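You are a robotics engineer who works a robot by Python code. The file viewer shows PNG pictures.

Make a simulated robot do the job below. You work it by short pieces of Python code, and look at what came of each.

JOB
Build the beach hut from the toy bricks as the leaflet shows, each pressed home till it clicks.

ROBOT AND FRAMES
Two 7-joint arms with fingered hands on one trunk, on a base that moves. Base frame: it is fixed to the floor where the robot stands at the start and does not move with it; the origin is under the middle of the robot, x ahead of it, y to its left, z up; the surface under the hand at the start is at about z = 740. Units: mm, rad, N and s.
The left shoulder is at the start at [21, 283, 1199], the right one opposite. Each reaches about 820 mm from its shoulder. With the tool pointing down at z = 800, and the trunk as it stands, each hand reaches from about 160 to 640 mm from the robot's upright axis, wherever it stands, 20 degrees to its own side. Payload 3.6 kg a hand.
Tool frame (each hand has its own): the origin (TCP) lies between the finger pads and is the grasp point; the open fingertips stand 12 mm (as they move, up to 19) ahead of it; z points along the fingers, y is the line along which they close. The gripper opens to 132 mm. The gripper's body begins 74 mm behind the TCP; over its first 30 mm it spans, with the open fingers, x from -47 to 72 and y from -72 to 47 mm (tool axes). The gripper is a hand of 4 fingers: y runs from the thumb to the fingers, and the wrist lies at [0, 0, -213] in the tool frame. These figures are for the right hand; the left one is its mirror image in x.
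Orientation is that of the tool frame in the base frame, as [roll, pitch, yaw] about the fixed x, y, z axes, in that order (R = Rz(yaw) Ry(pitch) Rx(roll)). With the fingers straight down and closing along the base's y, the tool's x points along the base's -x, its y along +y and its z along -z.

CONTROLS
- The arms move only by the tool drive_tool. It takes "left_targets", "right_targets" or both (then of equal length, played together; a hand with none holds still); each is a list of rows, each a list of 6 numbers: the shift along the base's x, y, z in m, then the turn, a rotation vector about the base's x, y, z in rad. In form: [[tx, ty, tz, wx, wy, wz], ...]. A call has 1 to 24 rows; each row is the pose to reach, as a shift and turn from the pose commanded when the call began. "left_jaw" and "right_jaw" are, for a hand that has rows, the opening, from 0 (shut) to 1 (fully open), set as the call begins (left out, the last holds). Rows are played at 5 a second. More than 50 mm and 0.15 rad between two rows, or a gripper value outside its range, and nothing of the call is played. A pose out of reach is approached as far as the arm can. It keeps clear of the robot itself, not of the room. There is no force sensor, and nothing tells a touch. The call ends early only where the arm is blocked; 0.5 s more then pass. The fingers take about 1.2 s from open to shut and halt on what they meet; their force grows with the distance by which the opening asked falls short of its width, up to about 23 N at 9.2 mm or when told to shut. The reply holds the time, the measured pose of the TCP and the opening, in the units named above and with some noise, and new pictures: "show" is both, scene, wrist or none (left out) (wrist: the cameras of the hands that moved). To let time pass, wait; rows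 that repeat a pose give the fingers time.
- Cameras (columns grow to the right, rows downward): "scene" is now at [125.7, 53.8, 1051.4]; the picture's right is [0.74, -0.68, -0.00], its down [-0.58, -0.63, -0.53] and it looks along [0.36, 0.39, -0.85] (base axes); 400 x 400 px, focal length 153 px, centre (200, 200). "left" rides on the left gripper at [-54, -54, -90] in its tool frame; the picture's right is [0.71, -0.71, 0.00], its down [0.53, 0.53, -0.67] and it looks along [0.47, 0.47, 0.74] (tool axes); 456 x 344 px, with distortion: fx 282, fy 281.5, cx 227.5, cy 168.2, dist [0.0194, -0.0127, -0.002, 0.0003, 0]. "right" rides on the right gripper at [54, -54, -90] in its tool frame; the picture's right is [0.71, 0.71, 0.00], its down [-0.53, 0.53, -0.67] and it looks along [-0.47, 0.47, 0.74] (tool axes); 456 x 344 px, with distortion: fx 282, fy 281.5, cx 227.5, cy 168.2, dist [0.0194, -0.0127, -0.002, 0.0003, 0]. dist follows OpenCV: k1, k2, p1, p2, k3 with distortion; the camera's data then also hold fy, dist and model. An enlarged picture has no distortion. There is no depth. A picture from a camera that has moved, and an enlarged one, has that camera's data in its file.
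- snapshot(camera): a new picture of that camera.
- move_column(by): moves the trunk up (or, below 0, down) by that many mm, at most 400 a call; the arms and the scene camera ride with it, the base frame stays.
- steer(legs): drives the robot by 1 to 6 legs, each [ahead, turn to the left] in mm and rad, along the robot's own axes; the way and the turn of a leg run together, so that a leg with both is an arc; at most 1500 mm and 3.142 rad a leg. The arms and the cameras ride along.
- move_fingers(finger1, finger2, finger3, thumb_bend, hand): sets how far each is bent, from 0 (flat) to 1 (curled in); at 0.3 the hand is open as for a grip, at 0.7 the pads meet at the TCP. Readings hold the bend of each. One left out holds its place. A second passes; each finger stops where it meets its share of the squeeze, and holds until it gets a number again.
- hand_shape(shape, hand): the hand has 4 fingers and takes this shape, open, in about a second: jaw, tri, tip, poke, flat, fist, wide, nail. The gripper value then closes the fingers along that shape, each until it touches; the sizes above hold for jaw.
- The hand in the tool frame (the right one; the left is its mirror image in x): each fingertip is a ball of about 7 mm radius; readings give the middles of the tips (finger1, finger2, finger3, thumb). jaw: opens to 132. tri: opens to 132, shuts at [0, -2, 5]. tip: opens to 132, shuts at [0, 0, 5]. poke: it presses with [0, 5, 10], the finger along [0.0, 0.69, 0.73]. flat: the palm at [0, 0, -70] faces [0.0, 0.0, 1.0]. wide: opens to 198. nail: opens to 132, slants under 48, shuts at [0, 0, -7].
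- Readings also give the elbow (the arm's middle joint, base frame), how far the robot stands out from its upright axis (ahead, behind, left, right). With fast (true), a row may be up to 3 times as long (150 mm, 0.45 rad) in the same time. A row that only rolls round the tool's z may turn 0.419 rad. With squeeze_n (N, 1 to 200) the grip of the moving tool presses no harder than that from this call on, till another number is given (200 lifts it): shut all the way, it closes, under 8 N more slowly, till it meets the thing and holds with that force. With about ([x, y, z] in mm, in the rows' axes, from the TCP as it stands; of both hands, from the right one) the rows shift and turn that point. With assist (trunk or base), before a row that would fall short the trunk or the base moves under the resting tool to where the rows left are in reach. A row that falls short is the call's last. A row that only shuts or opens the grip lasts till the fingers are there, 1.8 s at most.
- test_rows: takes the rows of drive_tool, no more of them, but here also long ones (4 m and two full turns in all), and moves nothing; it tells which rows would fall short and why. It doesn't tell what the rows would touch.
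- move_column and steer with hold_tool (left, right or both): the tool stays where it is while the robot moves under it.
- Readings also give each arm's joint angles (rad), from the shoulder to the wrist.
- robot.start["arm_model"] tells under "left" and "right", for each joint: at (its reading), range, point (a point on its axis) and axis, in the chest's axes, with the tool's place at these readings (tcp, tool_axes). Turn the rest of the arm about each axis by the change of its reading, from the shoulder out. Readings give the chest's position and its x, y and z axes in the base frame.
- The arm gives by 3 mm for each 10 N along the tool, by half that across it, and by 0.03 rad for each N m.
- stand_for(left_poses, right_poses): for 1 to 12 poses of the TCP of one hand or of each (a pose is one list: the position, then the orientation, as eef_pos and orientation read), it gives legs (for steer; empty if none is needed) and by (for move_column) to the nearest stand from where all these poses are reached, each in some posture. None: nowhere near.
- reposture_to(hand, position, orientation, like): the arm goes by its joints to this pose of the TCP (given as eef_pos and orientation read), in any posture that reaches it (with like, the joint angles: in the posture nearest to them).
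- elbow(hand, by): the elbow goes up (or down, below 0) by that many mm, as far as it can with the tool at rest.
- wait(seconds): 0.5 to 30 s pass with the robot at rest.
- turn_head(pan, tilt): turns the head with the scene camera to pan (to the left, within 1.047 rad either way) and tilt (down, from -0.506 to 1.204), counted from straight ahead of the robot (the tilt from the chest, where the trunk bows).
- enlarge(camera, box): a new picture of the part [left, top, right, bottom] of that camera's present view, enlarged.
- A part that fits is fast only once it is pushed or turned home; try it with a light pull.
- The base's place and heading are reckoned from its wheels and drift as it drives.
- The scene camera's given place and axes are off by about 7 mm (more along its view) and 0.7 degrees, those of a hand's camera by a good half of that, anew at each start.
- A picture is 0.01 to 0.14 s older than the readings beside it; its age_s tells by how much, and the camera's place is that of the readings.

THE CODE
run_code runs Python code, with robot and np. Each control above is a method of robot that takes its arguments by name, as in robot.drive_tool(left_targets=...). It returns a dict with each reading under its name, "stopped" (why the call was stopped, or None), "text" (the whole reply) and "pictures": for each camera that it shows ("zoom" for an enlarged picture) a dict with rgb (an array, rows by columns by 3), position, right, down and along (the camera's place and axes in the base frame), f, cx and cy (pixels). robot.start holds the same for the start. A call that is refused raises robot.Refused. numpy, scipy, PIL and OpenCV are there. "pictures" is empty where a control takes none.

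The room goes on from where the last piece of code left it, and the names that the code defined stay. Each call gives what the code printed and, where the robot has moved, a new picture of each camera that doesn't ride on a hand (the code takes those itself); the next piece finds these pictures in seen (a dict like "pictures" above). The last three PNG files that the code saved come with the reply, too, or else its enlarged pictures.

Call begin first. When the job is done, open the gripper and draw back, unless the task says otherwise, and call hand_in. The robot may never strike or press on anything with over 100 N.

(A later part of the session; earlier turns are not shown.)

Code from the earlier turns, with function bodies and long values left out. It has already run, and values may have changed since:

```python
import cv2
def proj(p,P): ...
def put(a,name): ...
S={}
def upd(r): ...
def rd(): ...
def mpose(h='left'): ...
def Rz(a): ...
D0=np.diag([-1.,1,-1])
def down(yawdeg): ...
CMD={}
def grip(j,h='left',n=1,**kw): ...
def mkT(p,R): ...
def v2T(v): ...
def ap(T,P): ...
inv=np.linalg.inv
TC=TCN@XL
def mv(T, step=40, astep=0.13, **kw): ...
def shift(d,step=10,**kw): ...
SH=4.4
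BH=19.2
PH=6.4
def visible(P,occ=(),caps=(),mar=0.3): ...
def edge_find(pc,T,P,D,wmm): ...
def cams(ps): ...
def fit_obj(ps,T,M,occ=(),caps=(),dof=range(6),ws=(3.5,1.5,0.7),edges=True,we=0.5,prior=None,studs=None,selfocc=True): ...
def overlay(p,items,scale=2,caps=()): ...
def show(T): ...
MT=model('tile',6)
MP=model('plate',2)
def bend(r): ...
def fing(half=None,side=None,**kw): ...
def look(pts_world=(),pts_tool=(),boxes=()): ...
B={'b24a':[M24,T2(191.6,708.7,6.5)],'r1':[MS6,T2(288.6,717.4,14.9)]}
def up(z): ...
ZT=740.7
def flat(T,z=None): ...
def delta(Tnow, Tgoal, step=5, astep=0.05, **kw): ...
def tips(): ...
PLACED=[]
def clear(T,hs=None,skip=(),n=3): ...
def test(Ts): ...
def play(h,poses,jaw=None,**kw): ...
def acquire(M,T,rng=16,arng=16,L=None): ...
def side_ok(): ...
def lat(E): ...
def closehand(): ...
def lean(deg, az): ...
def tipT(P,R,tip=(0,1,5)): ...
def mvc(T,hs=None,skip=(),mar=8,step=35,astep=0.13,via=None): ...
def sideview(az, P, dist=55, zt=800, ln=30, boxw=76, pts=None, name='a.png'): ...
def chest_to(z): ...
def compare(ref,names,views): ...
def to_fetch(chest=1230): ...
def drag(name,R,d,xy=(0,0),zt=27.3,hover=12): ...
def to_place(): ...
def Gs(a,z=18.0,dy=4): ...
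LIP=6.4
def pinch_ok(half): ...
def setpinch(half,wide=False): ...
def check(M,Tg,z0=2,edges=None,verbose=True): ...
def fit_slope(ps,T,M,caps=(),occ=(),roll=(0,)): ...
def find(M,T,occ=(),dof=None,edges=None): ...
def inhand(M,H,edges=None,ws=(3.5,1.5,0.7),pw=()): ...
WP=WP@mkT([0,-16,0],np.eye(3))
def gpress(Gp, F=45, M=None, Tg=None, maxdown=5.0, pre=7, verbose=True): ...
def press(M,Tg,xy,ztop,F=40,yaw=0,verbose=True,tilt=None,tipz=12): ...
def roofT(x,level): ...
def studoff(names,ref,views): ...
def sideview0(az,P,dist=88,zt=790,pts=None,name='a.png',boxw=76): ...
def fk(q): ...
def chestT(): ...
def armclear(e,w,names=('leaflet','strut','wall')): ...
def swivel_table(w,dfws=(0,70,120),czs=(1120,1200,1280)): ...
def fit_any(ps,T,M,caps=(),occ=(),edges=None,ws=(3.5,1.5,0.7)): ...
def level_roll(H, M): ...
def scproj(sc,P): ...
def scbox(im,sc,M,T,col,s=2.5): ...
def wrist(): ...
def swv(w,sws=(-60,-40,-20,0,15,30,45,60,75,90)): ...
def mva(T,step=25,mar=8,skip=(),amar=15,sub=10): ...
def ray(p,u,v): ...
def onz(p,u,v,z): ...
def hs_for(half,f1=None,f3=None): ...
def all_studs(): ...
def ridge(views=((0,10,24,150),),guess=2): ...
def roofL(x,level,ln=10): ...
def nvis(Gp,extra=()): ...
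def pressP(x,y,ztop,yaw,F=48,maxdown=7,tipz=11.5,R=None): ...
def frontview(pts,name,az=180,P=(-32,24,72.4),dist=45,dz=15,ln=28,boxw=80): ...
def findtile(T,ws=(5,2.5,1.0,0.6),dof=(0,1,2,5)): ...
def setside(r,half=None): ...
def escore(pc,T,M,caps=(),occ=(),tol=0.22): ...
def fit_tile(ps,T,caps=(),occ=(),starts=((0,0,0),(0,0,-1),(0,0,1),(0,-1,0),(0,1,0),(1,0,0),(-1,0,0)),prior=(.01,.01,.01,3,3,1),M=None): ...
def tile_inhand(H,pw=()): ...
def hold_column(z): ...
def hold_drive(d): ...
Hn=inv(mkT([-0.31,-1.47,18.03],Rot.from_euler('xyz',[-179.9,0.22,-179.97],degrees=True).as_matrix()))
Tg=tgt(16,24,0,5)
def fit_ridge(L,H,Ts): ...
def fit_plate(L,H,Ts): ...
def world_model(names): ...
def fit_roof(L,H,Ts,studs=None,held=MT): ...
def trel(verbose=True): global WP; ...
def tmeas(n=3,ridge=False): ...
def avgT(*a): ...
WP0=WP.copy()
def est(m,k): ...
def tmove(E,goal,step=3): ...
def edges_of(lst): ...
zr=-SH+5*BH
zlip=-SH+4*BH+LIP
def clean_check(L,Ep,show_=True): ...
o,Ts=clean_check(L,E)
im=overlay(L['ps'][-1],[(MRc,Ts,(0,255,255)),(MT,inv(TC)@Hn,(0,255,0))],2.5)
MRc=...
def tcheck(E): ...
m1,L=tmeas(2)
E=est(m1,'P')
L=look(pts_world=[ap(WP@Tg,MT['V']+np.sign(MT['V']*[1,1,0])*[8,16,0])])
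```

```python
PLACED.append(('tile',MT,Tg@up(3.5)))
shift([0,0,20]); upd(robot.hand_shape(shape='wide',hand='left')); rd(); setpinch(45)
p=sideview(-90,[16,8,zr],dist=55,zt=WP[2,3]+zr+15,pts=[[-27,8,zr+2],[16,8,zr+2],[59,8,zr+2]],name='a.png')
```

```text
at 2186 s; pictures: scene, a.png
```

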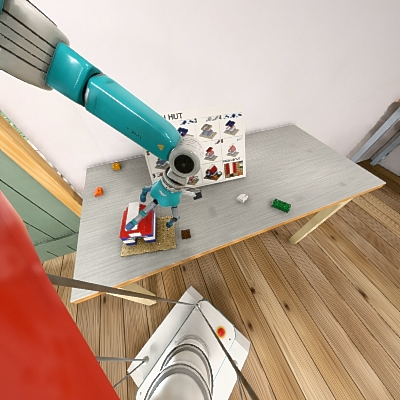

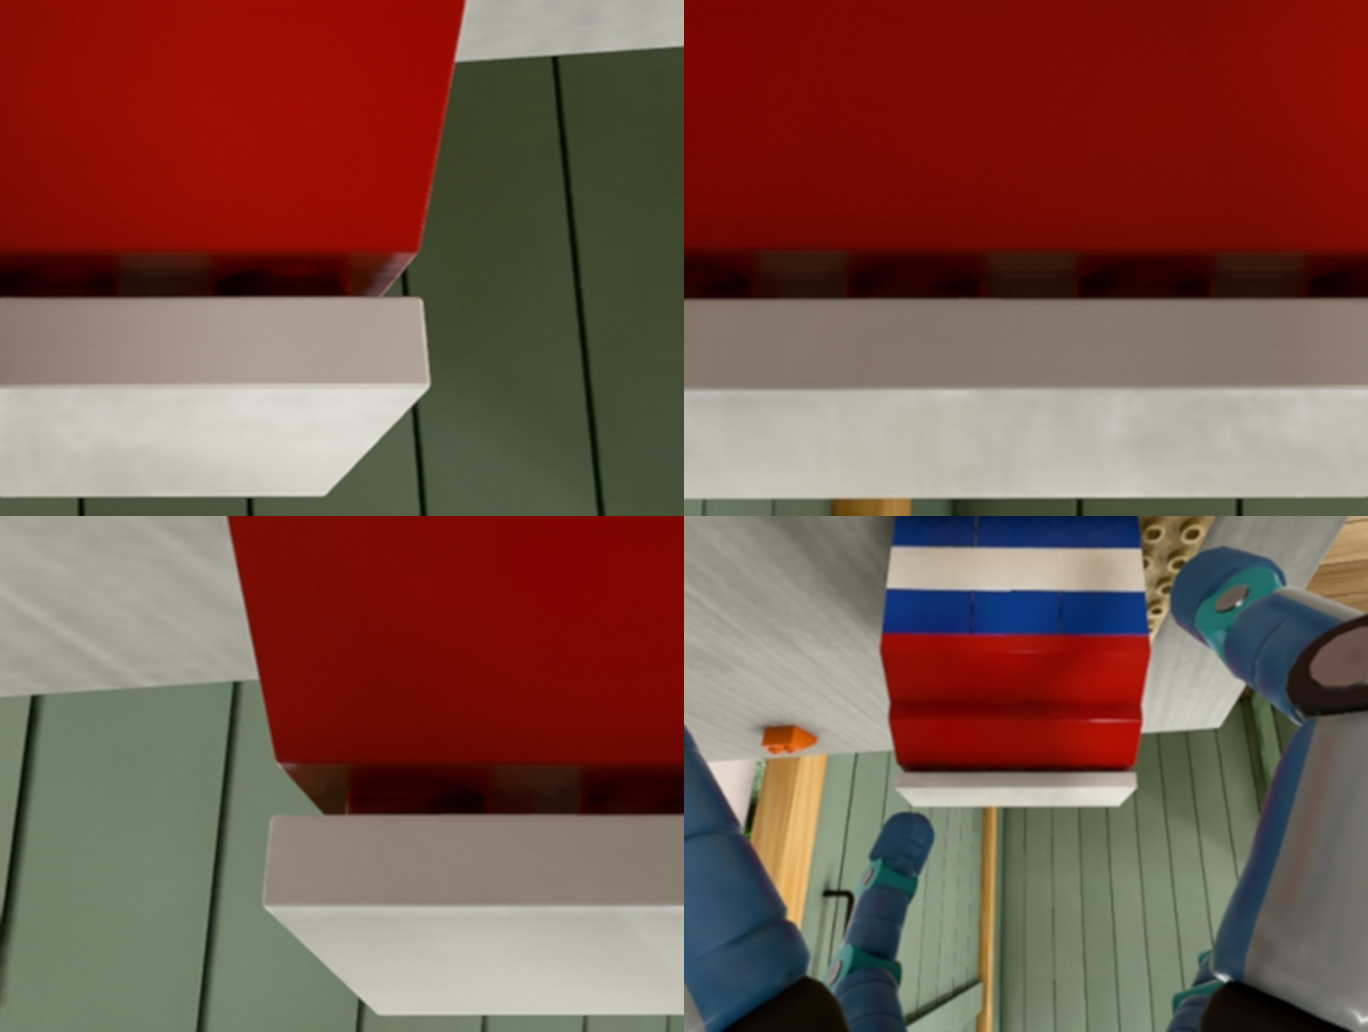

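```python
cur=mkT(*mpose())
mvc(WP@mkT([35,24,150],down(0)),via=[mkT([cur[0,3],cur[1,3],WP[2,3]+150],cur[:3,:3])],step=25)
closehand(); PLACED[-1]=('tile',MT,Tg@up(2))
pressP(35,24,zr+6.4+3.5,0,F=47,tipz=12)
pressP(-10,24,zr+6.4+3.0,-90,F=46,tipz=12,maxdown=7)
pressP(40,24,zr+6.4+0.6,0,F=46,tipz=12)
shift([0,0,25]); PLACED[-1]=('tile',MT,Tg)
upd(robot.hand_shape(shape='wide',hand='left')); rd(); setpinch(45)
p=sideview(-90,[16,8,zr],dist=55,zt=WP[2,3]+zr+15,pts=[[-27,8,zr+2],[16,8,zr+2],[59,8,zr+2]],name='a.png')
```

```text
press [[0.5, -0.2, 1.9], [0.5, -0.0, 1.2, 11], [0.7, -0.1, -1.0, 24], [0.3, -0.2, -1.3, 43], [0.4, -0.1, -1.7, 48]] [[-0.1, 4.8, 6.1], [0.4, -4.6, 4.1]]
press [[-0.3, 0.1, 1.5], [-0.5, -0.1, 1.1, 12], [-0.9, -0.3, -1.3, 24], [-0.7, -0.6, -1.5, 43]] [[-0.1, 4.8, 6.1], [0.4, -4.6, 4.1]]
press [[0.7, -0.1, 1.7], [0.7, -0.1, 1.6, 13], [0.6, -0.3, 1.1, 31], [0.4, -0.3, 0.8, 47]] [[-0.1, 4.8, 6.1], [0.4, -4.6, 4.1]]
at 2241 s; pictures: scene, a.png
```

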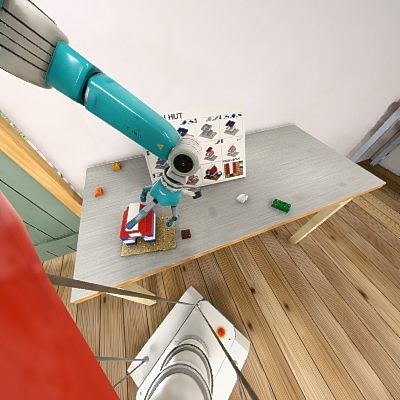

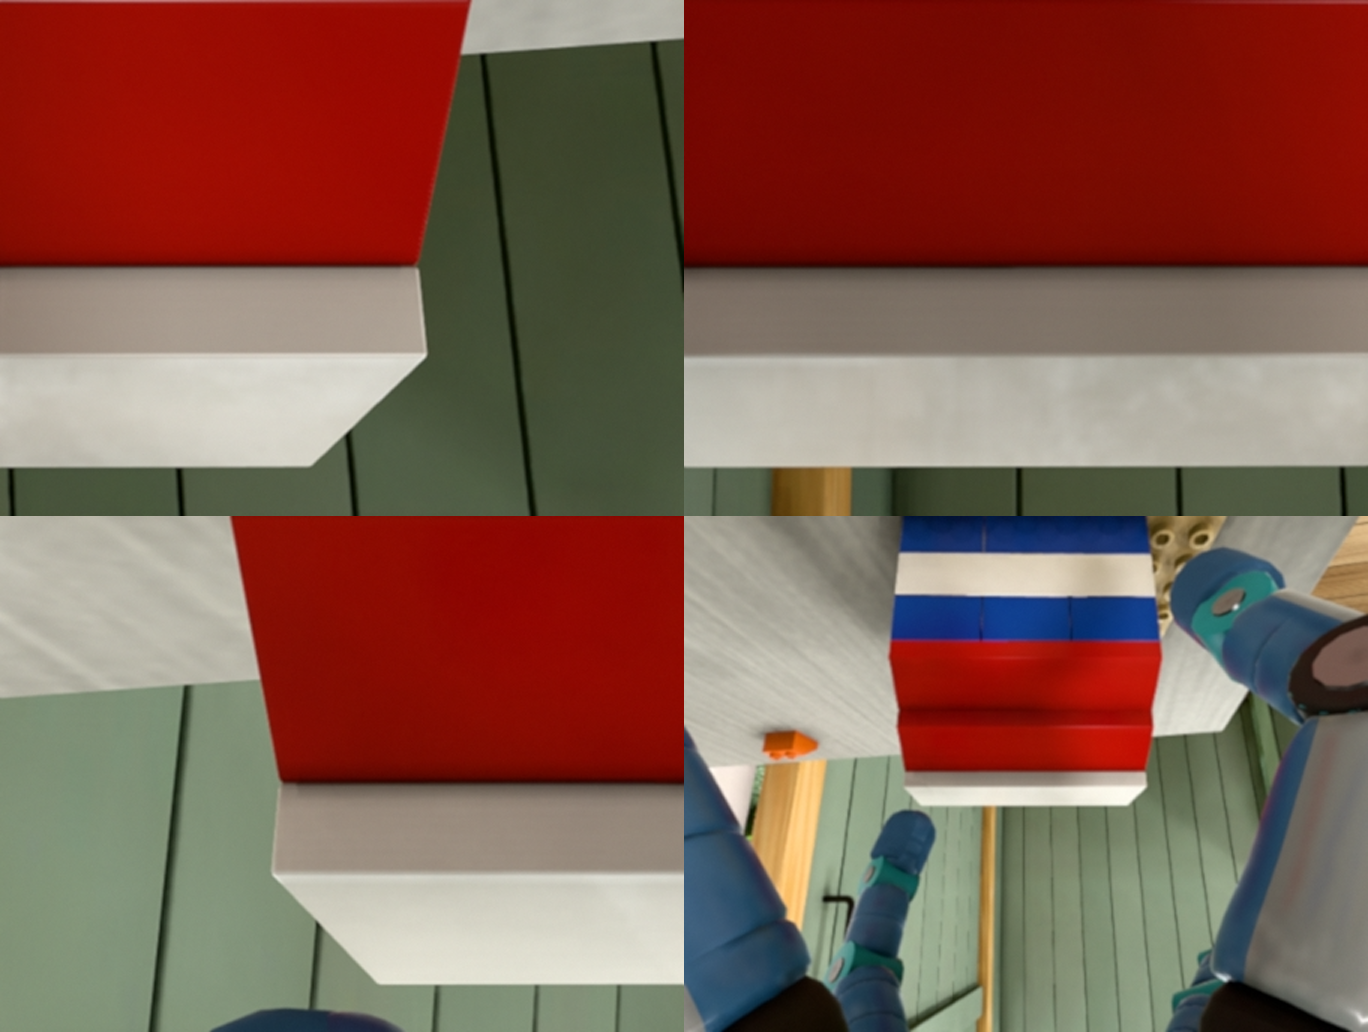

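```python
print(show(WP))
cur=mkT(*mpose())
mvc(mkT([262,385,850],down(0)),via=[mkT([cur[0,3],cur[1,3]-40,880],cur[:3,:3])],step=25)
M,T=B['brown']; T=flat(T,ZT); T[:2,3]+=[0,-18]
T,i,L=acquire(M,T,rng=20,arng=25); B['brown'][1]=flat(T,ZT)
put(overlay(L['ps'][1],[(M,L['Tc'],(0,255,0))],2),'a.png')
for b in(0.7,0.75,0.8,0.85,0.9):
    fing(thumb_bend=b,finger2=0.3); fing(thumb_bend=b); rd(); print(b,tips()[1::2])
upd(robot.hand_shape(shape='nail',hand='left')); rd(); print('nail',tips(),S.get('left_gripper'),[k for k in S if 'left' in k])
for g in(0.5,0.4,0.35,0.31,0.27,0.24,0.2):
    grip(g); rd(); print(g,tips()[1::2])
```

```text
[273.42 539.41 750.18   0.     0.02  -0.94]
acquire score 3.5/4 shift [-4. -4.] -13 [251.98 412.92 740.36   0.     0.     1.32] {'nr': 8, 'er': 0.075, 'ne': 0, 'ee': None}
0.7 [[-0.6, 71.6, 5.3], [0.2, -6.8, 4.8]]
0.75 [[-0.6, 71.6, 5.3], [-0.8, 0.2, 0.7]]
0.8 [[-0.6, 71.6, 5.3], [-0.6, 6.8, -5.6]]
0.85 [[-0.6, 71.6, 5.3], [1.0, 13.9, -16.4]]
0.9 [[-0.6, 71.6, 5.3], [-0.5, 18.0, -23.1]]
nail [[-95.0, -0.1, -7.5], [-0.6, 71.6, 5.3], [96.1, 0.1, -9.8], [-0.2, -72.6, 4.8]] None ['left_eef_pos', 'left_orientation', 'left_width', 'left_shape', 'left_bend', 'left_fingertips', 'left_joint angles', 'left_elbow', 'trunk travel left (down, up)']
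0.5 [[0.0, 39.3, 2.3], [0.7, -40.6, 0.9]]
0.4 [[-0.3, 33.0, -4.2], [0.5, -33.4, -4.0]]
0.35 [[0.0, 28.7, -6.8], [0.1, -29.5, -5.8]]
0.31 [[0.1, 26.8, -6.4], [-0.1, -26.6, -7.0]]
0.27 [[-0.1, 24.0, -7.1], [-0.3, -23.3, -6.7]]
0.24 [[-0.2, 22.7, -6.6], [-0.1, -22.7, -7.0]]
0.2 [[-0.6, 20.6, -6.8], [-0.1, -20.0, -6.7]]
at 2269 s; pictures: scene, a.png
```

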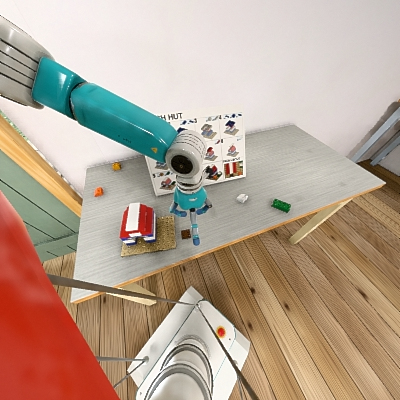

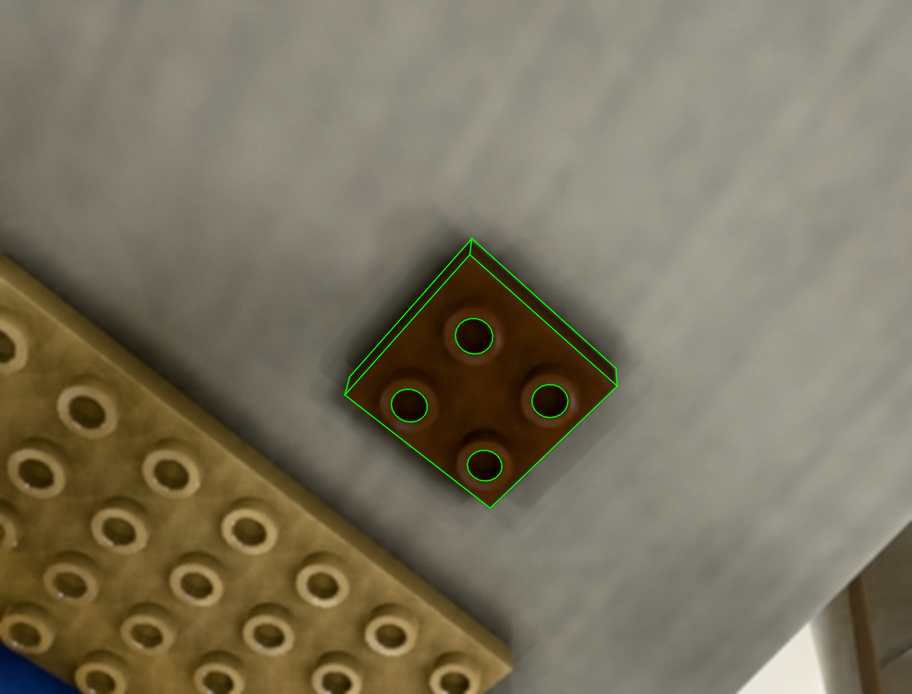

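```python
upd(robot.hand_shape(shape='wide',hand='left')); rd(); rd(); print(tips())
def onefinger(r=55):
    for k in range(6):
        fing(finger2=bend(r),finger1=0.0,finger3=0.0,thumb_bend=0.0) if k==0 and False else fing(finger2=bend(r))
        rd(); t=np.array(S['left_fingertips'])
        if abs(t[1,1]-r)<2 and abs(t[1,2]-5)<1.3: break
    print(tips())
onefinger(55)
Rf=lean(6,180)@down(-90)
tp=np.array(S['left_fingertips'][1]); T=B['brown'][1]
Tq=tipT(ap(T,[0,0,PH+8.0]),Rf,tp); print(show(Tq),clear(Tq,None,['brown']),test([up(30)@Tq,Tq]))
Tq2=WP@tipT([-48,24,PH+8.0],Rf,tp); print(clear(Tq2,None,['plate'],5),test([up(30)@Tq2,Tq2]))
```

```text
[[-102.8, -0.2, -16.2], [0.1, 103.6, -18.3], [104.2, -0.1, -17.0], [-0.3, -104.2, -16.8]]
[[-105.0, 0.2, -17.9], [-0.2, 57.1, 4.5], [103.8, -0.1, -18.1], [-0.3, -104.2, -16.8]]
[194.72 413.12 753.61 174.     0.    90.  ] [(7.4, 'table', 'f2'), (22.8, 'plate', 'f3'), (41.2, 'w26b', 'f3')] every row is in reach
[(2.2, 'arch', 'f2'), (3.2, 'w26c', 'f2'), (10.3, 'w26a', 'f2'), (10.6, 'r1', 'f2'), (10.6, 'w26b', 'f2')] left hand would fall short: row 1, 2 (row 1: joint 5 at its end (1 is at the shoulder); short by 16.0 mm and 0.105 rad; another posture of the arm reaches the last pose; with assist the robot looks for a place from which the rows are in reach)
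at 2279 s; pictures: scene
```

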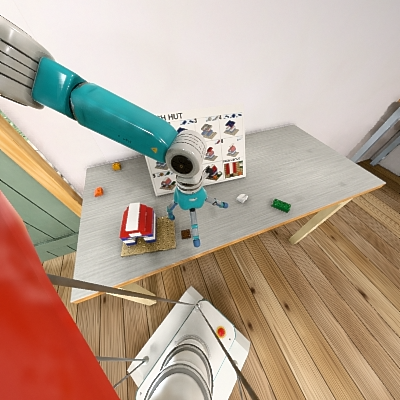

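```python
onefinger(64)
Rf=lean(8,180)@down(-90); tp=np.array(S['left_fingertips'][1])
Tq=tipT(ap(T,[0,0,PH+8.0]),Rf,tp); print(clear(Tq,None,['brown']),test([up(30)@Tq,Tq]))
print(clear(WP@tipT([-48,24,PH+8.0],Rf,tp),None,['plate'],5))
mvc(up(16)@Tq,via=[up(70)@Tq],step=25)
def tipin(T,L,k=1): return ap(inv(T)@L['Tt'],np.array(S['left_fingertips'][k]))
T,i,L=acquire(M,T,rng=8,arng=8); print(np.round(tipin(T,L),1))
put(overlay(L['ps'][0],[(M,L['Tc'],(0,255,0))],2),'b.png')
delta(L['Tt'],tipT(ap(flat(T),[0,0,PH+13.0]),Rf,tp))
T,i,L=find(M,T); print(show(T),i,np.round(tipin(T,L),1))
put(overlay(L['ps'][1],[(M,L['Tc'],(0,255,0))],2),'a.png')
```

```text
[[-105.0, 0.2, -17.9], [-0.4, 63.7, 4.6], [103.8, -0.1, -18.1], [-0.2, -104.5, -17.8]]
[(7.4, 'table', 'f2'), (25.7, 'plate', 'f3'), (48.4, 'w26b', 'f3')] every row is in reach
[(5.7, 'arch', 'f2'), (9.6, 'w26c', 'f2'), (11.8, 'w26a', 'f2'), (12.4, 'w26b', 'f2'), (14.4, 'b24a', 'f2')]
acquire score 3.5/4 shift [0. 0.] 0 [251.88 412.9  741.07   0.     0.     1.43] {'nr': 8, 'er': 0.088, 'ne': 0, 'ee': None}
[ 0.6 -2.  28.1]
[251.48 413.21 741.22  -0.     0.     1.46] {'nr': 6, 'er': 0.072, 'ne': 0, 'ee': None} [-0.6  1.6 18.2]
at 2286 s; pictures: scene, b.png, a.png
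```

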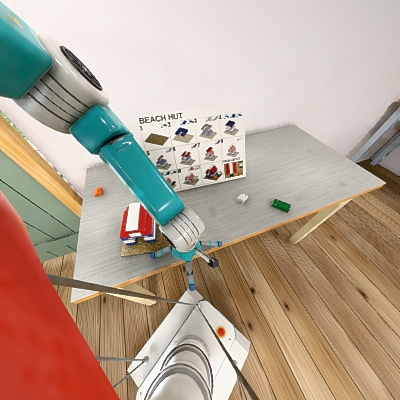

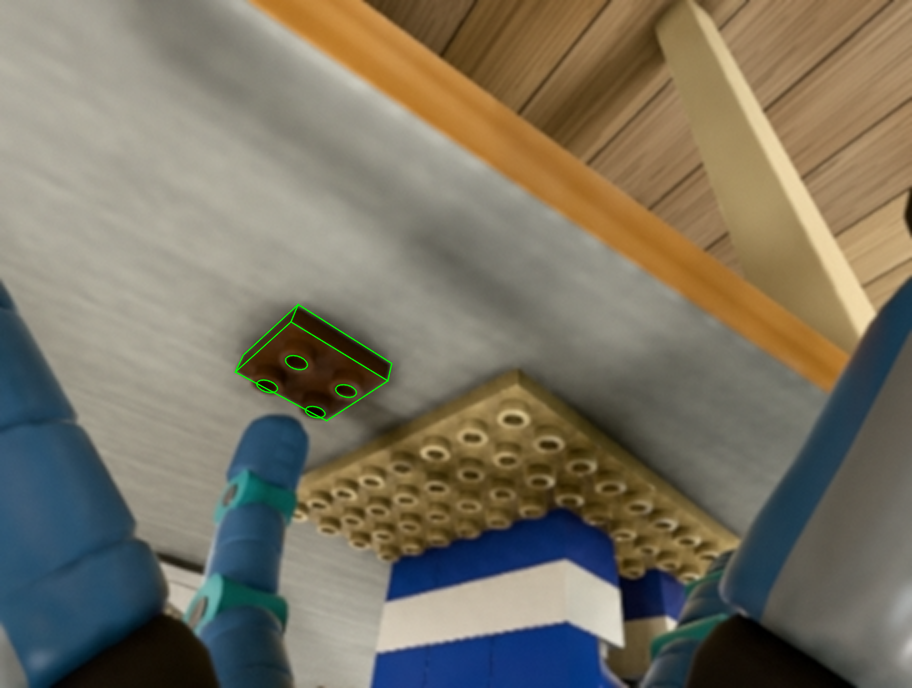

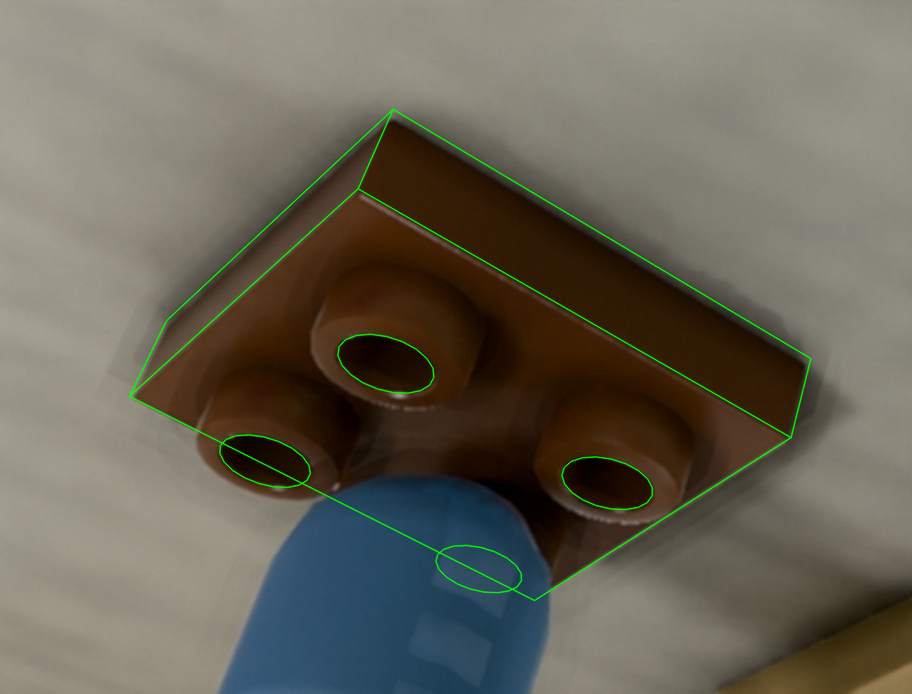

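```python
def findP(T,dof=(0,1,5)):
    L=look([ap(T,MP['V']+np.sign(MP['V']*[1,1,0])*5)])
    Tc,i=fit_obj(L['ps'],inv(L['Wc'])@flat(T),MP,caps=L['caps'],edges=False,dof=list(dof),ws=(3.5,1.5))
    Tc,i=fit_obj(L['ps'],Tc,MP,caps=L['caps'],edges=True,dof=[0,1,2,5],ws=(1.0,0.7))
    L['Tc']=Tc; return L['Wc']@Tc,i,L
for zt in(15.5,14.0):
    delta(L['Tt'],tipT(ap(flat(T),[0,0,zt]),Rf,tp),step=2)
    T,i,L=findP(T); print(zt,show(T),i,np.round(tipin(T,L),1),tips()[1])
put(overlay(L['ps'][1],[(M,L['Tc'],(0,255,0))],2),'b.png')
for k in range(3):
    shift([2,-15,0],step=3); T,i,L=findP(mkT([2,-15,0],np.eye(3))@T); print(show(T),i,np.round(tipin(T,L),1))
    if i['nr']<3: break
put(overlay(L['ps'][1],[(M,L['Tc'],(0,255,0))],2),'a.png')
```

```text
15.5 [253.31 413.46 738.14  -0.     0.     1.34] {'nr': 4, 'er': 0.169, 'ne': 120, 'ee': 0.156} [-2.8 -1.  18.5] [-0.4, 63.7, 4.6]
14.0 [253.43 413.22 737.94  -0.     0.     1.93] {'nr': 0, 'er': None, 'ne': 107, 'ee': 0.353} [ 1.7  0.9 15.4] [-0.2, 65.3, 4.7]
[253.08 398.92 738.42  -0.     0.    -1.3 ] {'nr': 0, 'er': None, 'ne': 100, 'ee': 0.258} [ 3.1  1.  16. ]
at 2291 s; pictures: scene, b.png, a.png
```

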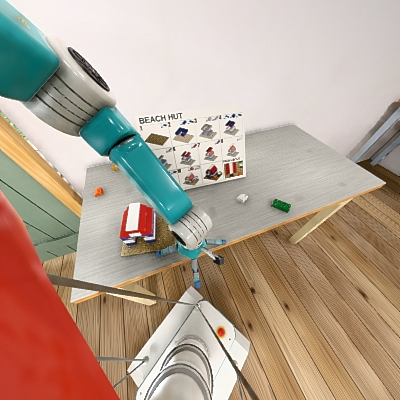

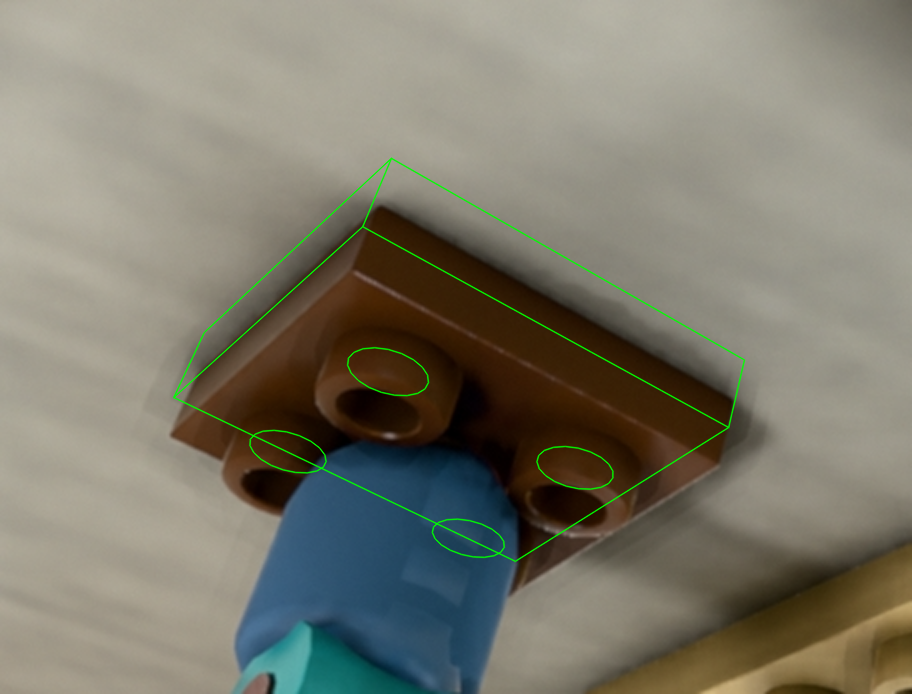

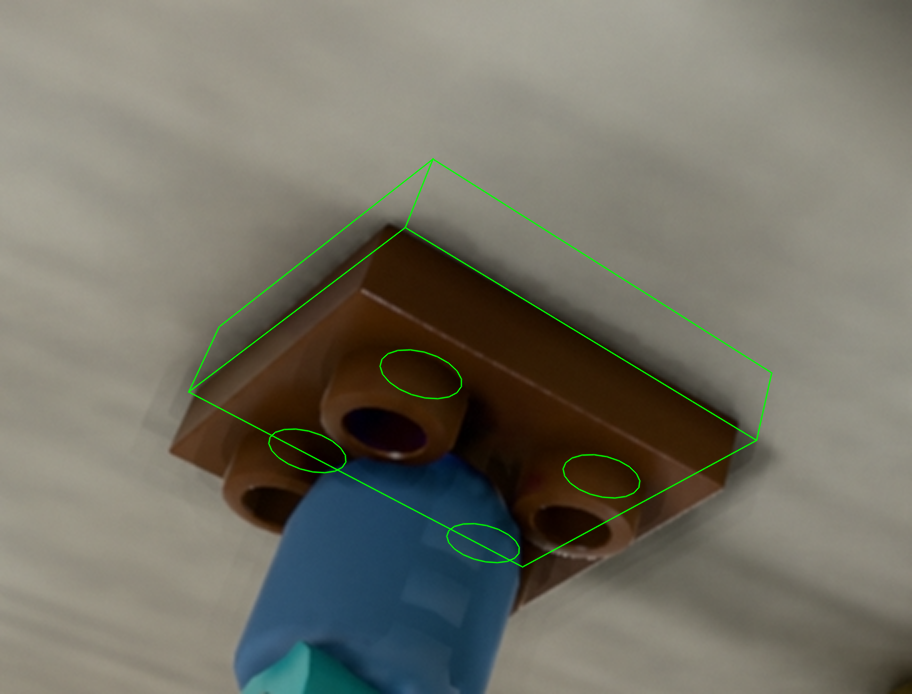

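```python
def findP(T,z=ZT,rng=6,arng=10):
    T=flat(T,z); L=look([ap(T,MP['V']+np.sign(MP['V']*[1,1,0])*7)]); best=None
    for dx,dy in[(0,0),(3,0),(-3,0),(0,3),(0,-3)]:
        Tc,i=fit_obj(L['ps'],inv(L['Wc'])@mkT([dx,dy,0],np.eye(3))@T,MP,caps=L['caps'],edges=False,dof=[0,1,5],ws=(3.5,1.5,1.0))
        s=i['nr']-5*(i['er'] or 0)
        if best is None or s>best[0]: best=(s,Tc,i)
        if i['nr']>=4 and i['er']<0.12: break
    L['Tc']=best[1]; return L['Wc']@best[1],best[2],L
shift([0,0,2.5],step=2)
P=ap(mkT(*mpose()),tp); T=flat(T); T[:2,3]=P[:2]; T[:3,:3]=Rz(np.radians(1))
T,i,L=findP(T); print(show(T),i,np.round(tipin(T,L),1),tips()[1])
put(overlay(L['ps'][1],[(M,L['Tc'],(0,255,0))],2),'b.png')
for k in range(2):
    shift([3,-16,0],step=3); T,i,L=findP(mkT([3,-16,0],np.eye(3))@T); print(show(T),i,np.round(tipin(T,L),1))
put(overlay(L['ps'][1],[(M,L['Tc'],(0,255,0))],2),'a.png')
```

```text
[255.85 399.09 740.7   -0.     0.     1.04] {'nr': 4, 'er': 0.079, 'ne': 0, 'ee': None} [-0.1  0.1 14.9] [0.3, 64.1, 4.7]
[257.64 384.72 740.7    0.     0.    -8.28] {'nr': 2, 'er': 0.072, 'ne': 0, 'ee': None} [ 2.6 -2.8 16.2]
[259.84 367.7  740.7    0.     0.   -22.85] {'nr': 2, 'er': 0.088, 'ne': 0, 'ee': None} [ 3.9 -0.7 16.5]
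at 2297 s; pictures: scene, b.png, a.png
```

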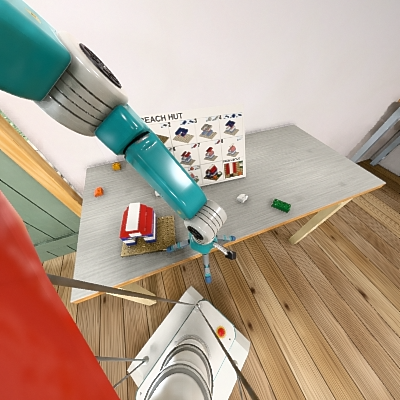

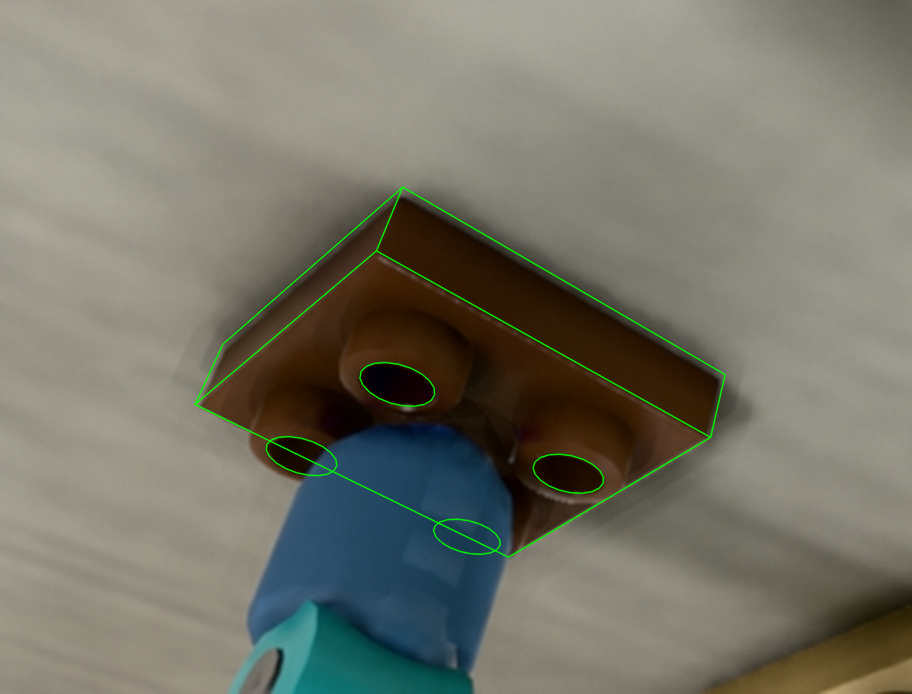

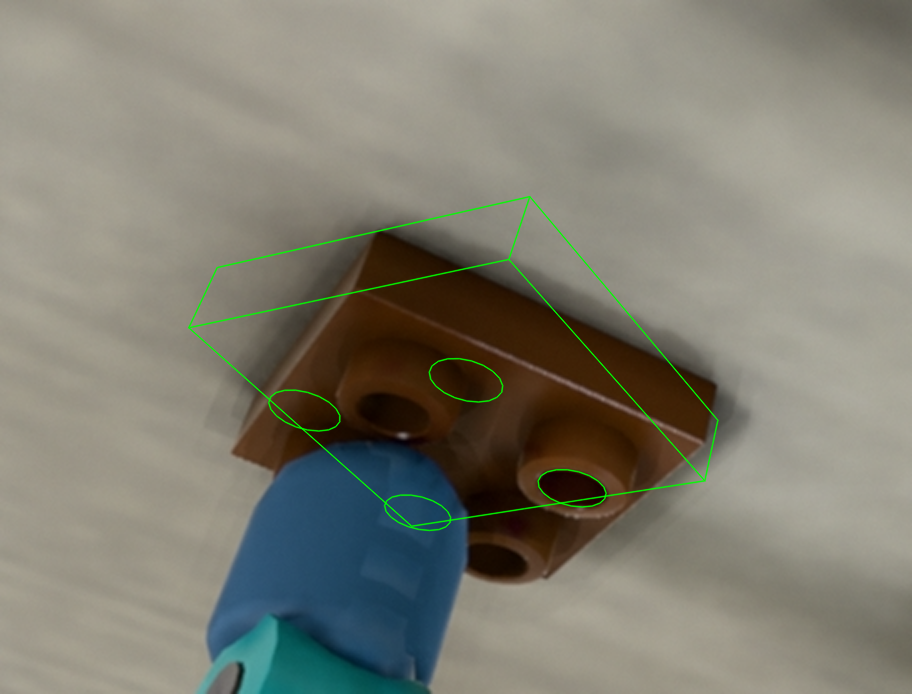

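```python
from scipy.optimize import minimize
def brown_mask(rgb):
    a=cv2.GaussianBlur(rgb.astype(np.float32),(0,0),0.7)+2; R,G,Bl=a[...,0],a[...,1],a[...,2]
    m=np.clip((0.74-G/R)/0.14+0.5,0,1)*np.clip((R-8)/8,0,1)
    blue=cv2.dilate(((Bl>R*1.15)&(Bl>25)).astype(np.uint8),np.ones((5,5),np.uint8))>0
    return m.astype(np.float32),~blue
_th=np.linspace(0,2*np.pi,16,endpoint=False); _cyl=np.vstack([np.c_[4.7*np.cos(_th),4.7*np.sin(_th),0*_th+z_] for z_ in(-SH,-0.3)])
def render_sil(pc,T,M,shape,ss=2):
    im=np.zeros((shape[0]*ss,shape[1]*ss),np.uint8)
    for P in [M['V']]+[s+_cyl for s in M['studs']]:
        uv=(proj(pc,ap(T,P))+0.5)*ss-0.5
        cv2.fillConvexPoly(im,cv2.convexHull(np.round(np.clip(uv,-3000,3000)*16).astype(np.int32)),255,cv2.LINE_8,4)
    return cv2.resize(im,(shape[1],shape[0]),interpolation=cv2.INTER_AREA).astype(np.float32)/255
def fit_sil(p,T,M,maskfn=brown_mask,dof=(0,1,5),step=(2,2,2,.05,.05,.12),ignore=None):
    pc=cams([p])[0]; m,ok=maskfn(p['rgb']); dof=list(dof); st=np.array(step)[dof]
    if ignore is not None: ok=ok&~ignore
    def f(x):
        v=np.zeros(6); v[dof]=x*st; r=render_sil(pc,T@v2T(v),M,m.shape); return float((r*(1-2*m))[ok].sum())
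    x=np.zeros(len(dof))
    for sc_ in(1.5,0.4):
        x=minimize(f,x,method='Nelder-Mead',options=dict(initial_simplex=np.vstack([x,x+sc_*np.eye(len(dof))]),xatol=0.01,fatol=0.5,maxfev=260)).x
    v=np.zeros(6); v[dof]=x*st; T=T@v2T(v); r=render_sil(pc,T,M,m.shape)
    return T,dict(fill=round(float((r*m)[ok].sum()/max(1,r[ok].sum())),3),area=int(r[ok].sum()),mask=int(m[ok].sum()))
import time
t0=time.time(); T[:3,:3]=Rz(0.05); Tc,i=fit_sil(L['ps'][1],inv(L['Wc'])@T,MP); print(show(L['Wc']@Tc),i,time.time()-t0)
T=L['Wc']@Tc; print(np.round(tipin(T,L),1))
m,ok=brown_mask(L['ps'][1]['rgb'])
put(np.hstack([overlay(L['ps'][1],[(M,Tc,(0,255,0))],1.5),cv2.resize(np.dstack([m*255,m*255,ok*128.]).astype(np.uint8),None,fx=1.5,fy=1.5)]),'a.png')
shift([0,0,12],step=3); shift([0,0,50],step=15)
B['brown'][1]=flat(T,ZT)
```

```text
[265.34 371.91 740.7   -0.     0.     9.82] {'fill': 0.934, 'area': 21387, 'mask': 20001} 0.3026885986328125
[-3.3 -5.9 16.5]
at 2300 s; pictures: scene, a.png
```

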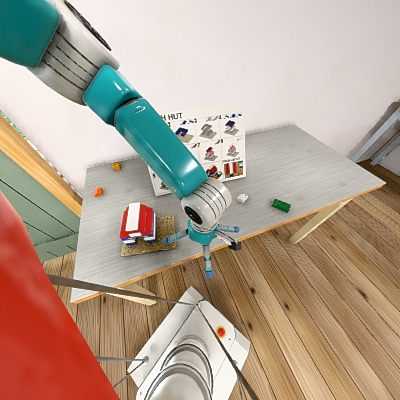

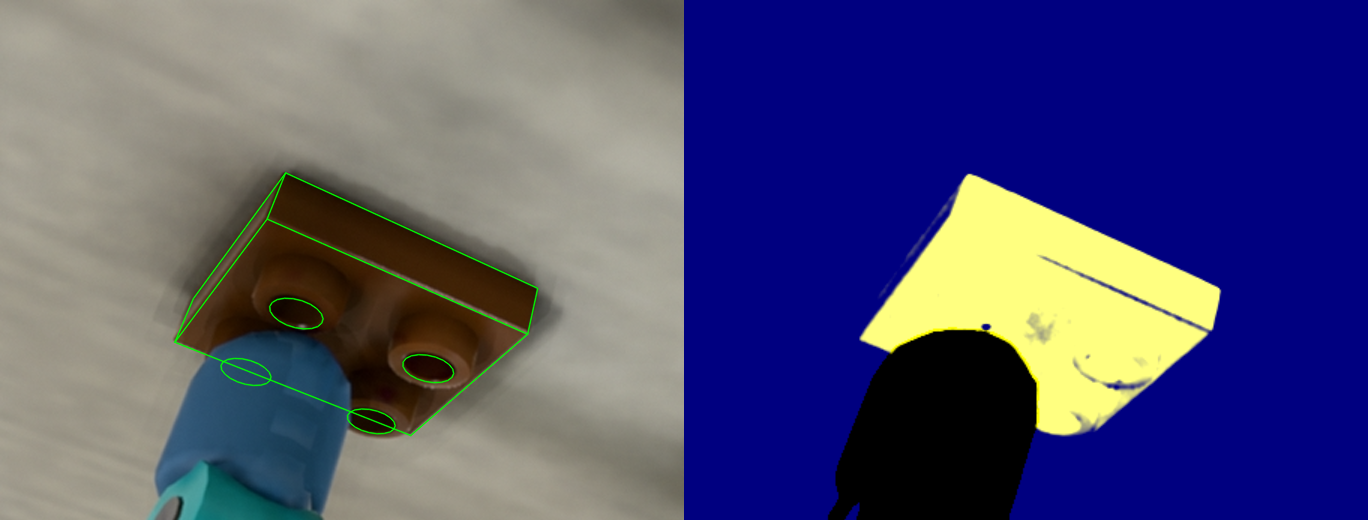

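```python
T=B['brown'][1]; Gn=lambda z:mkT([0,0,z],D0)
mvc(T@Gn(70),step=25)
upd(robot.hand_shape(shape='nail',hand='left')); rd(); rd(); grip(0.32); rd(); rd(); print(tips())
print(clear(T@Gn(1),None,['brown','table']))
for y in(-48,-54,-60): print(y,clear(WP@mkT([-53,y,3],D0),None,['plate']))
mv(T@Gn(22),step=12)
T,i,L=acquire(M,T,rng=8,arng=10); T=flat(T)
delta(L['Tt'],T@Gn(9),step=4)
T,i,L=find(M,T); print(show(T),i,show(inv(T)@L['Tt']))
for z_ in(5,3,1.5,0,-1.5):
    delta(L['Tt'],flat(T)@Gn(z_),step=2) if z_==5 else shift([0,0,z_-zprev],step=2)
    zprev=z_; T,i,L=find(M,T); e=inv(T)@L['Tt']; print(z_,show(e),i['nr'],S['left_eef_pos'][2],tips()[1::2])
    if e[2,3]-z_>1.3 and z_<5: break
put(overlay(L['ps'][0],[(M,L['Tc'],(0,255,0))],2),'a.png')
```

```text
[[-94.8, -0.7, -9.0], [0.2, 28.5, -6.8], [94.8, 0.3, -7.9], [0.3, -27.4, -7.0]]
[(24.4, 'plate', 'f2'), (67.4, 'leaflet', 'f1'), (67.4, 'strut', 'f1')]
-48 [(3.3, 'r3', 'palm'), (7.7, 'r2', 'palm'), (11.2, 'arch', 'f2')]
-54 [(9.3, 'r3', 'palm'), (10.6, 'r2', 'palm'), (11.2, 'arch', 'f2')]
-60 [(11.1, 'r2', 'palm'), (11.2, 'arch', 'f2'), (11.2, 'w26b', 'f2')]
acquire score 3.3/4 shift [-7.  0.] 0 [257.04 371.49 739.35  -0.     0.     9.93] {'nr': 6, 'er': 0.062, 'ne': 0, 'ee': None}
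[257.63 371.5  740.37   0.     0.     9.92] {'nr': 8, 'er': 0.054, 'ne': 0, 'ee': None} [  -0.43    0.03    8.49 -179.91    0.02 -179.9 ]
5 [  -0.71   -0.31    5.42 -179.91   -0.03 -179.91] 8 744.7 [[0.2, 28.5, -6.8], [0.3, -27.4, -7.0]]
3 [  -0.6     0.12    3.48 -179.9     0.   -179.89] 8 743.6 [[0.2, 28.5, -6.8], [0.3, -27.4, -7.0]]
1.5 [  -0.05    0.52    1.11 -179.92    0.   -179.94] 8 741.3 [[0.2, 28.5, -6.8], [0.3, -27.4, -7.0]]
0 [  -0.9     0.44    0.38 -179.95    0.01 -179.96] 8 740.4 [[0.2, 28.5, -6.8], [0.3, -27.4, -7.0]]
-1.5 [  -0.13   -0.16   -0.5  -179.95   -0.04 -179.89] 8 740.0 [[0.2, 28.5, -6.8], [0.3, -27.4, -7.0]]
at 2318 s; pictures: scene, a.png
```

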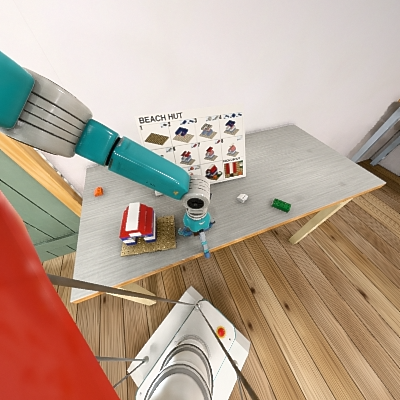

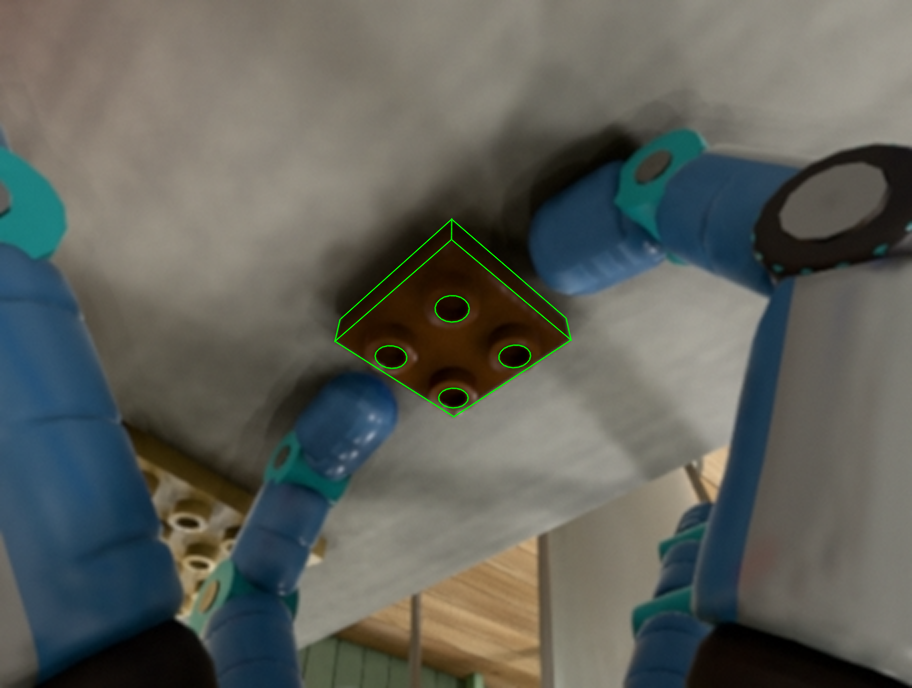

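```python
shift([0,0,-0.7],step=2)
grip(0.0,squeeze_n=5); rd(); print(tips(),S['left_width'])
L=look(pts_tool=[ap(inv(e),M['V']*[1.4,1.4,2])]); put(cv2.resize(L['ps'][1]['rgb'],None,fx=2,fy=2),'b.png')
shift([0,0,16],step=8); rd(); print(tips(),S['left_width'])
H=inv(Gn(0.5))
try:
    H,i,L=inhand(M,H); print(show(inv(H)),i)
except RuntimeError as e_: print(e_); L=look(pts_tool=[ap(H,M['V']*[1.4,1.4,2])]); L['Tc']=inv(TC)@H
put(overlay(L['ps'][-1],[(M,L['Tc'],(0,255,0))],2),'a.png')
```

```text
[[-92.5, -0.7, -6.0], [-0.4, 19.7, -7.9], [90.8, 0.8, -4.6], [-0.2, -20.4, -8.1]] 30.3
[[-79.9, 0.5, 2.1], [0.6, 19.9, -6.8], [79.3, 0.0, 1.5], [-0.1, -19.9, -7.3]] 26.9
[   0.73    0.37    2.17 -172.49    2.38  179.86] {'nr': 4, 'er': 0.007, 'ne': 0, 'ee': None}
at 2322 s; pictures: scene, b.png, a.png
```

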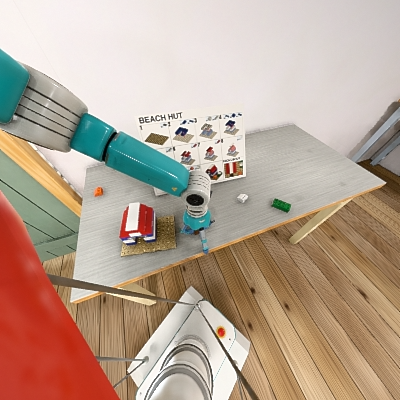

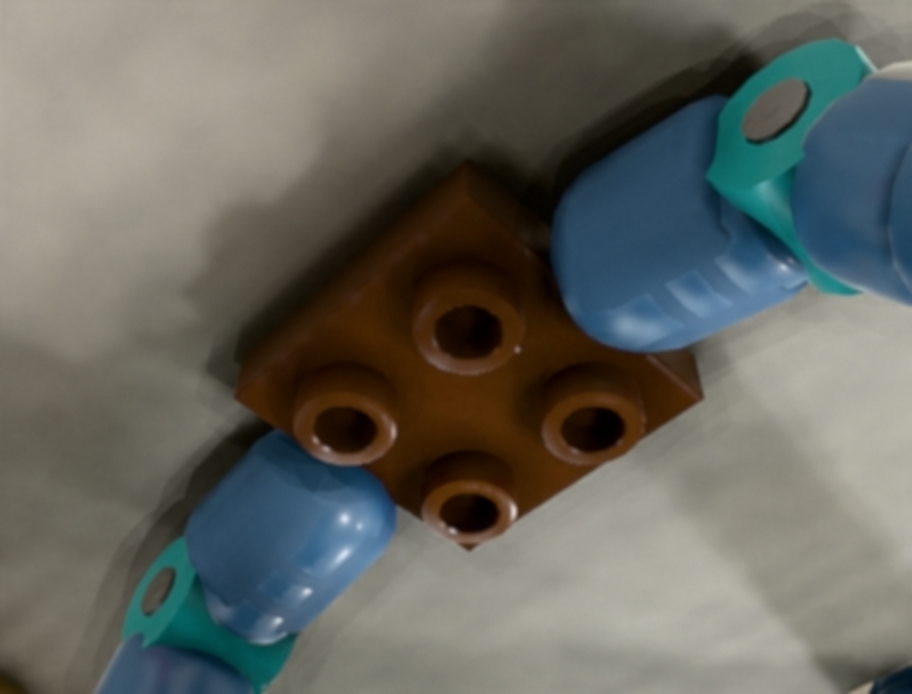

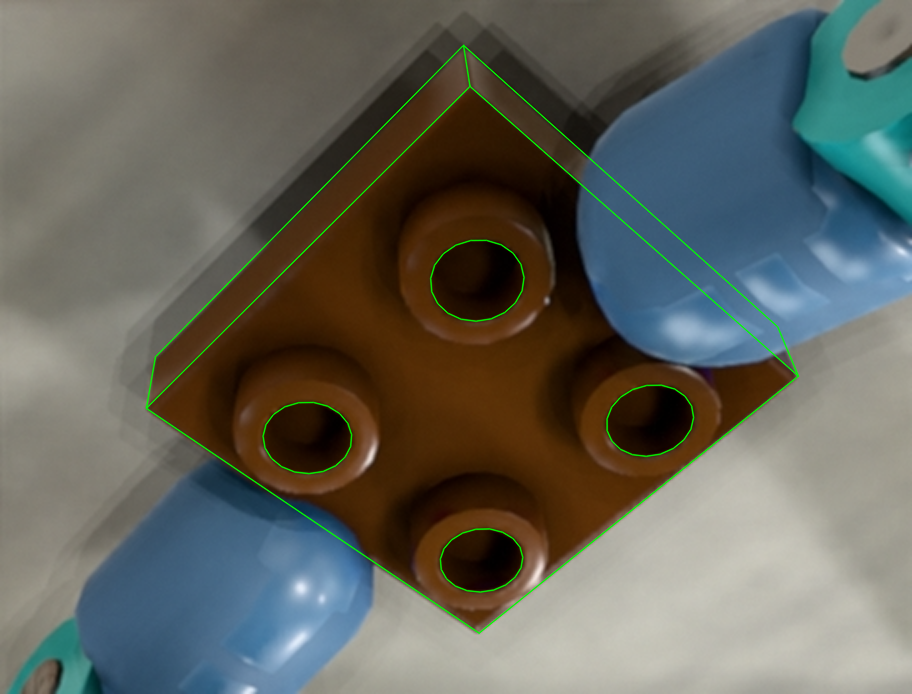

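```python
B.pop('brown')
for k in range(3):
    fing(finger1=0.0,finger3=0.0); rd(); print(tips())
    if side_ok(): break
H,i,L=inhand(M,H); print(show(inv(H)),i)
p0,R0=CMD['left']
play('left',[(p0+d,R0) for d in([0,0,20],[0,0,0],[0,-15,5],[0,0,0])])
H,i,L=inhand(M,H); print(show(inv(H)),i,tips())
put(overlay(L['ps'][0],[(M,L['Tc'],(0,255,0))],2),'a.png')
```

```text
[[-84.0, 0.1, -0.1], [0.6, 19.9, -6.8], [84.1, -0.3, 0.0], [-0.1, -19.9, -7.3]]
[[-87.5, -0.2, -1.8], [0.6, 19.9, -6.8], [86.8, -0.3, -2.0], [-0.1, -19.9, -7.3]]
[[-87.0, -0.3, -1.8], [0.6, 19.9, -6.8], [87.0, 0.2, -2.3], [-0.1, -19.9, -7.3]]
[   0.83    0.38    2.32 -172.14    2.48  179.87] {'nr': 4, 'er': 0.011, 'ne': 0, 'ee': None}
[   0.79    0.42    2.3  -172.18    2.41  179.84] {'nr': 4, 'er': 0.002, 'ne': 0, 'ee': None} [[-87.0, -0.3, -1.8], [0.6, 19.9, -6.8], [87.0, 0.2, -2.3], [-0.1, -19.9, -7.3]]
at 2328 s; pictures: scene, a.png
```

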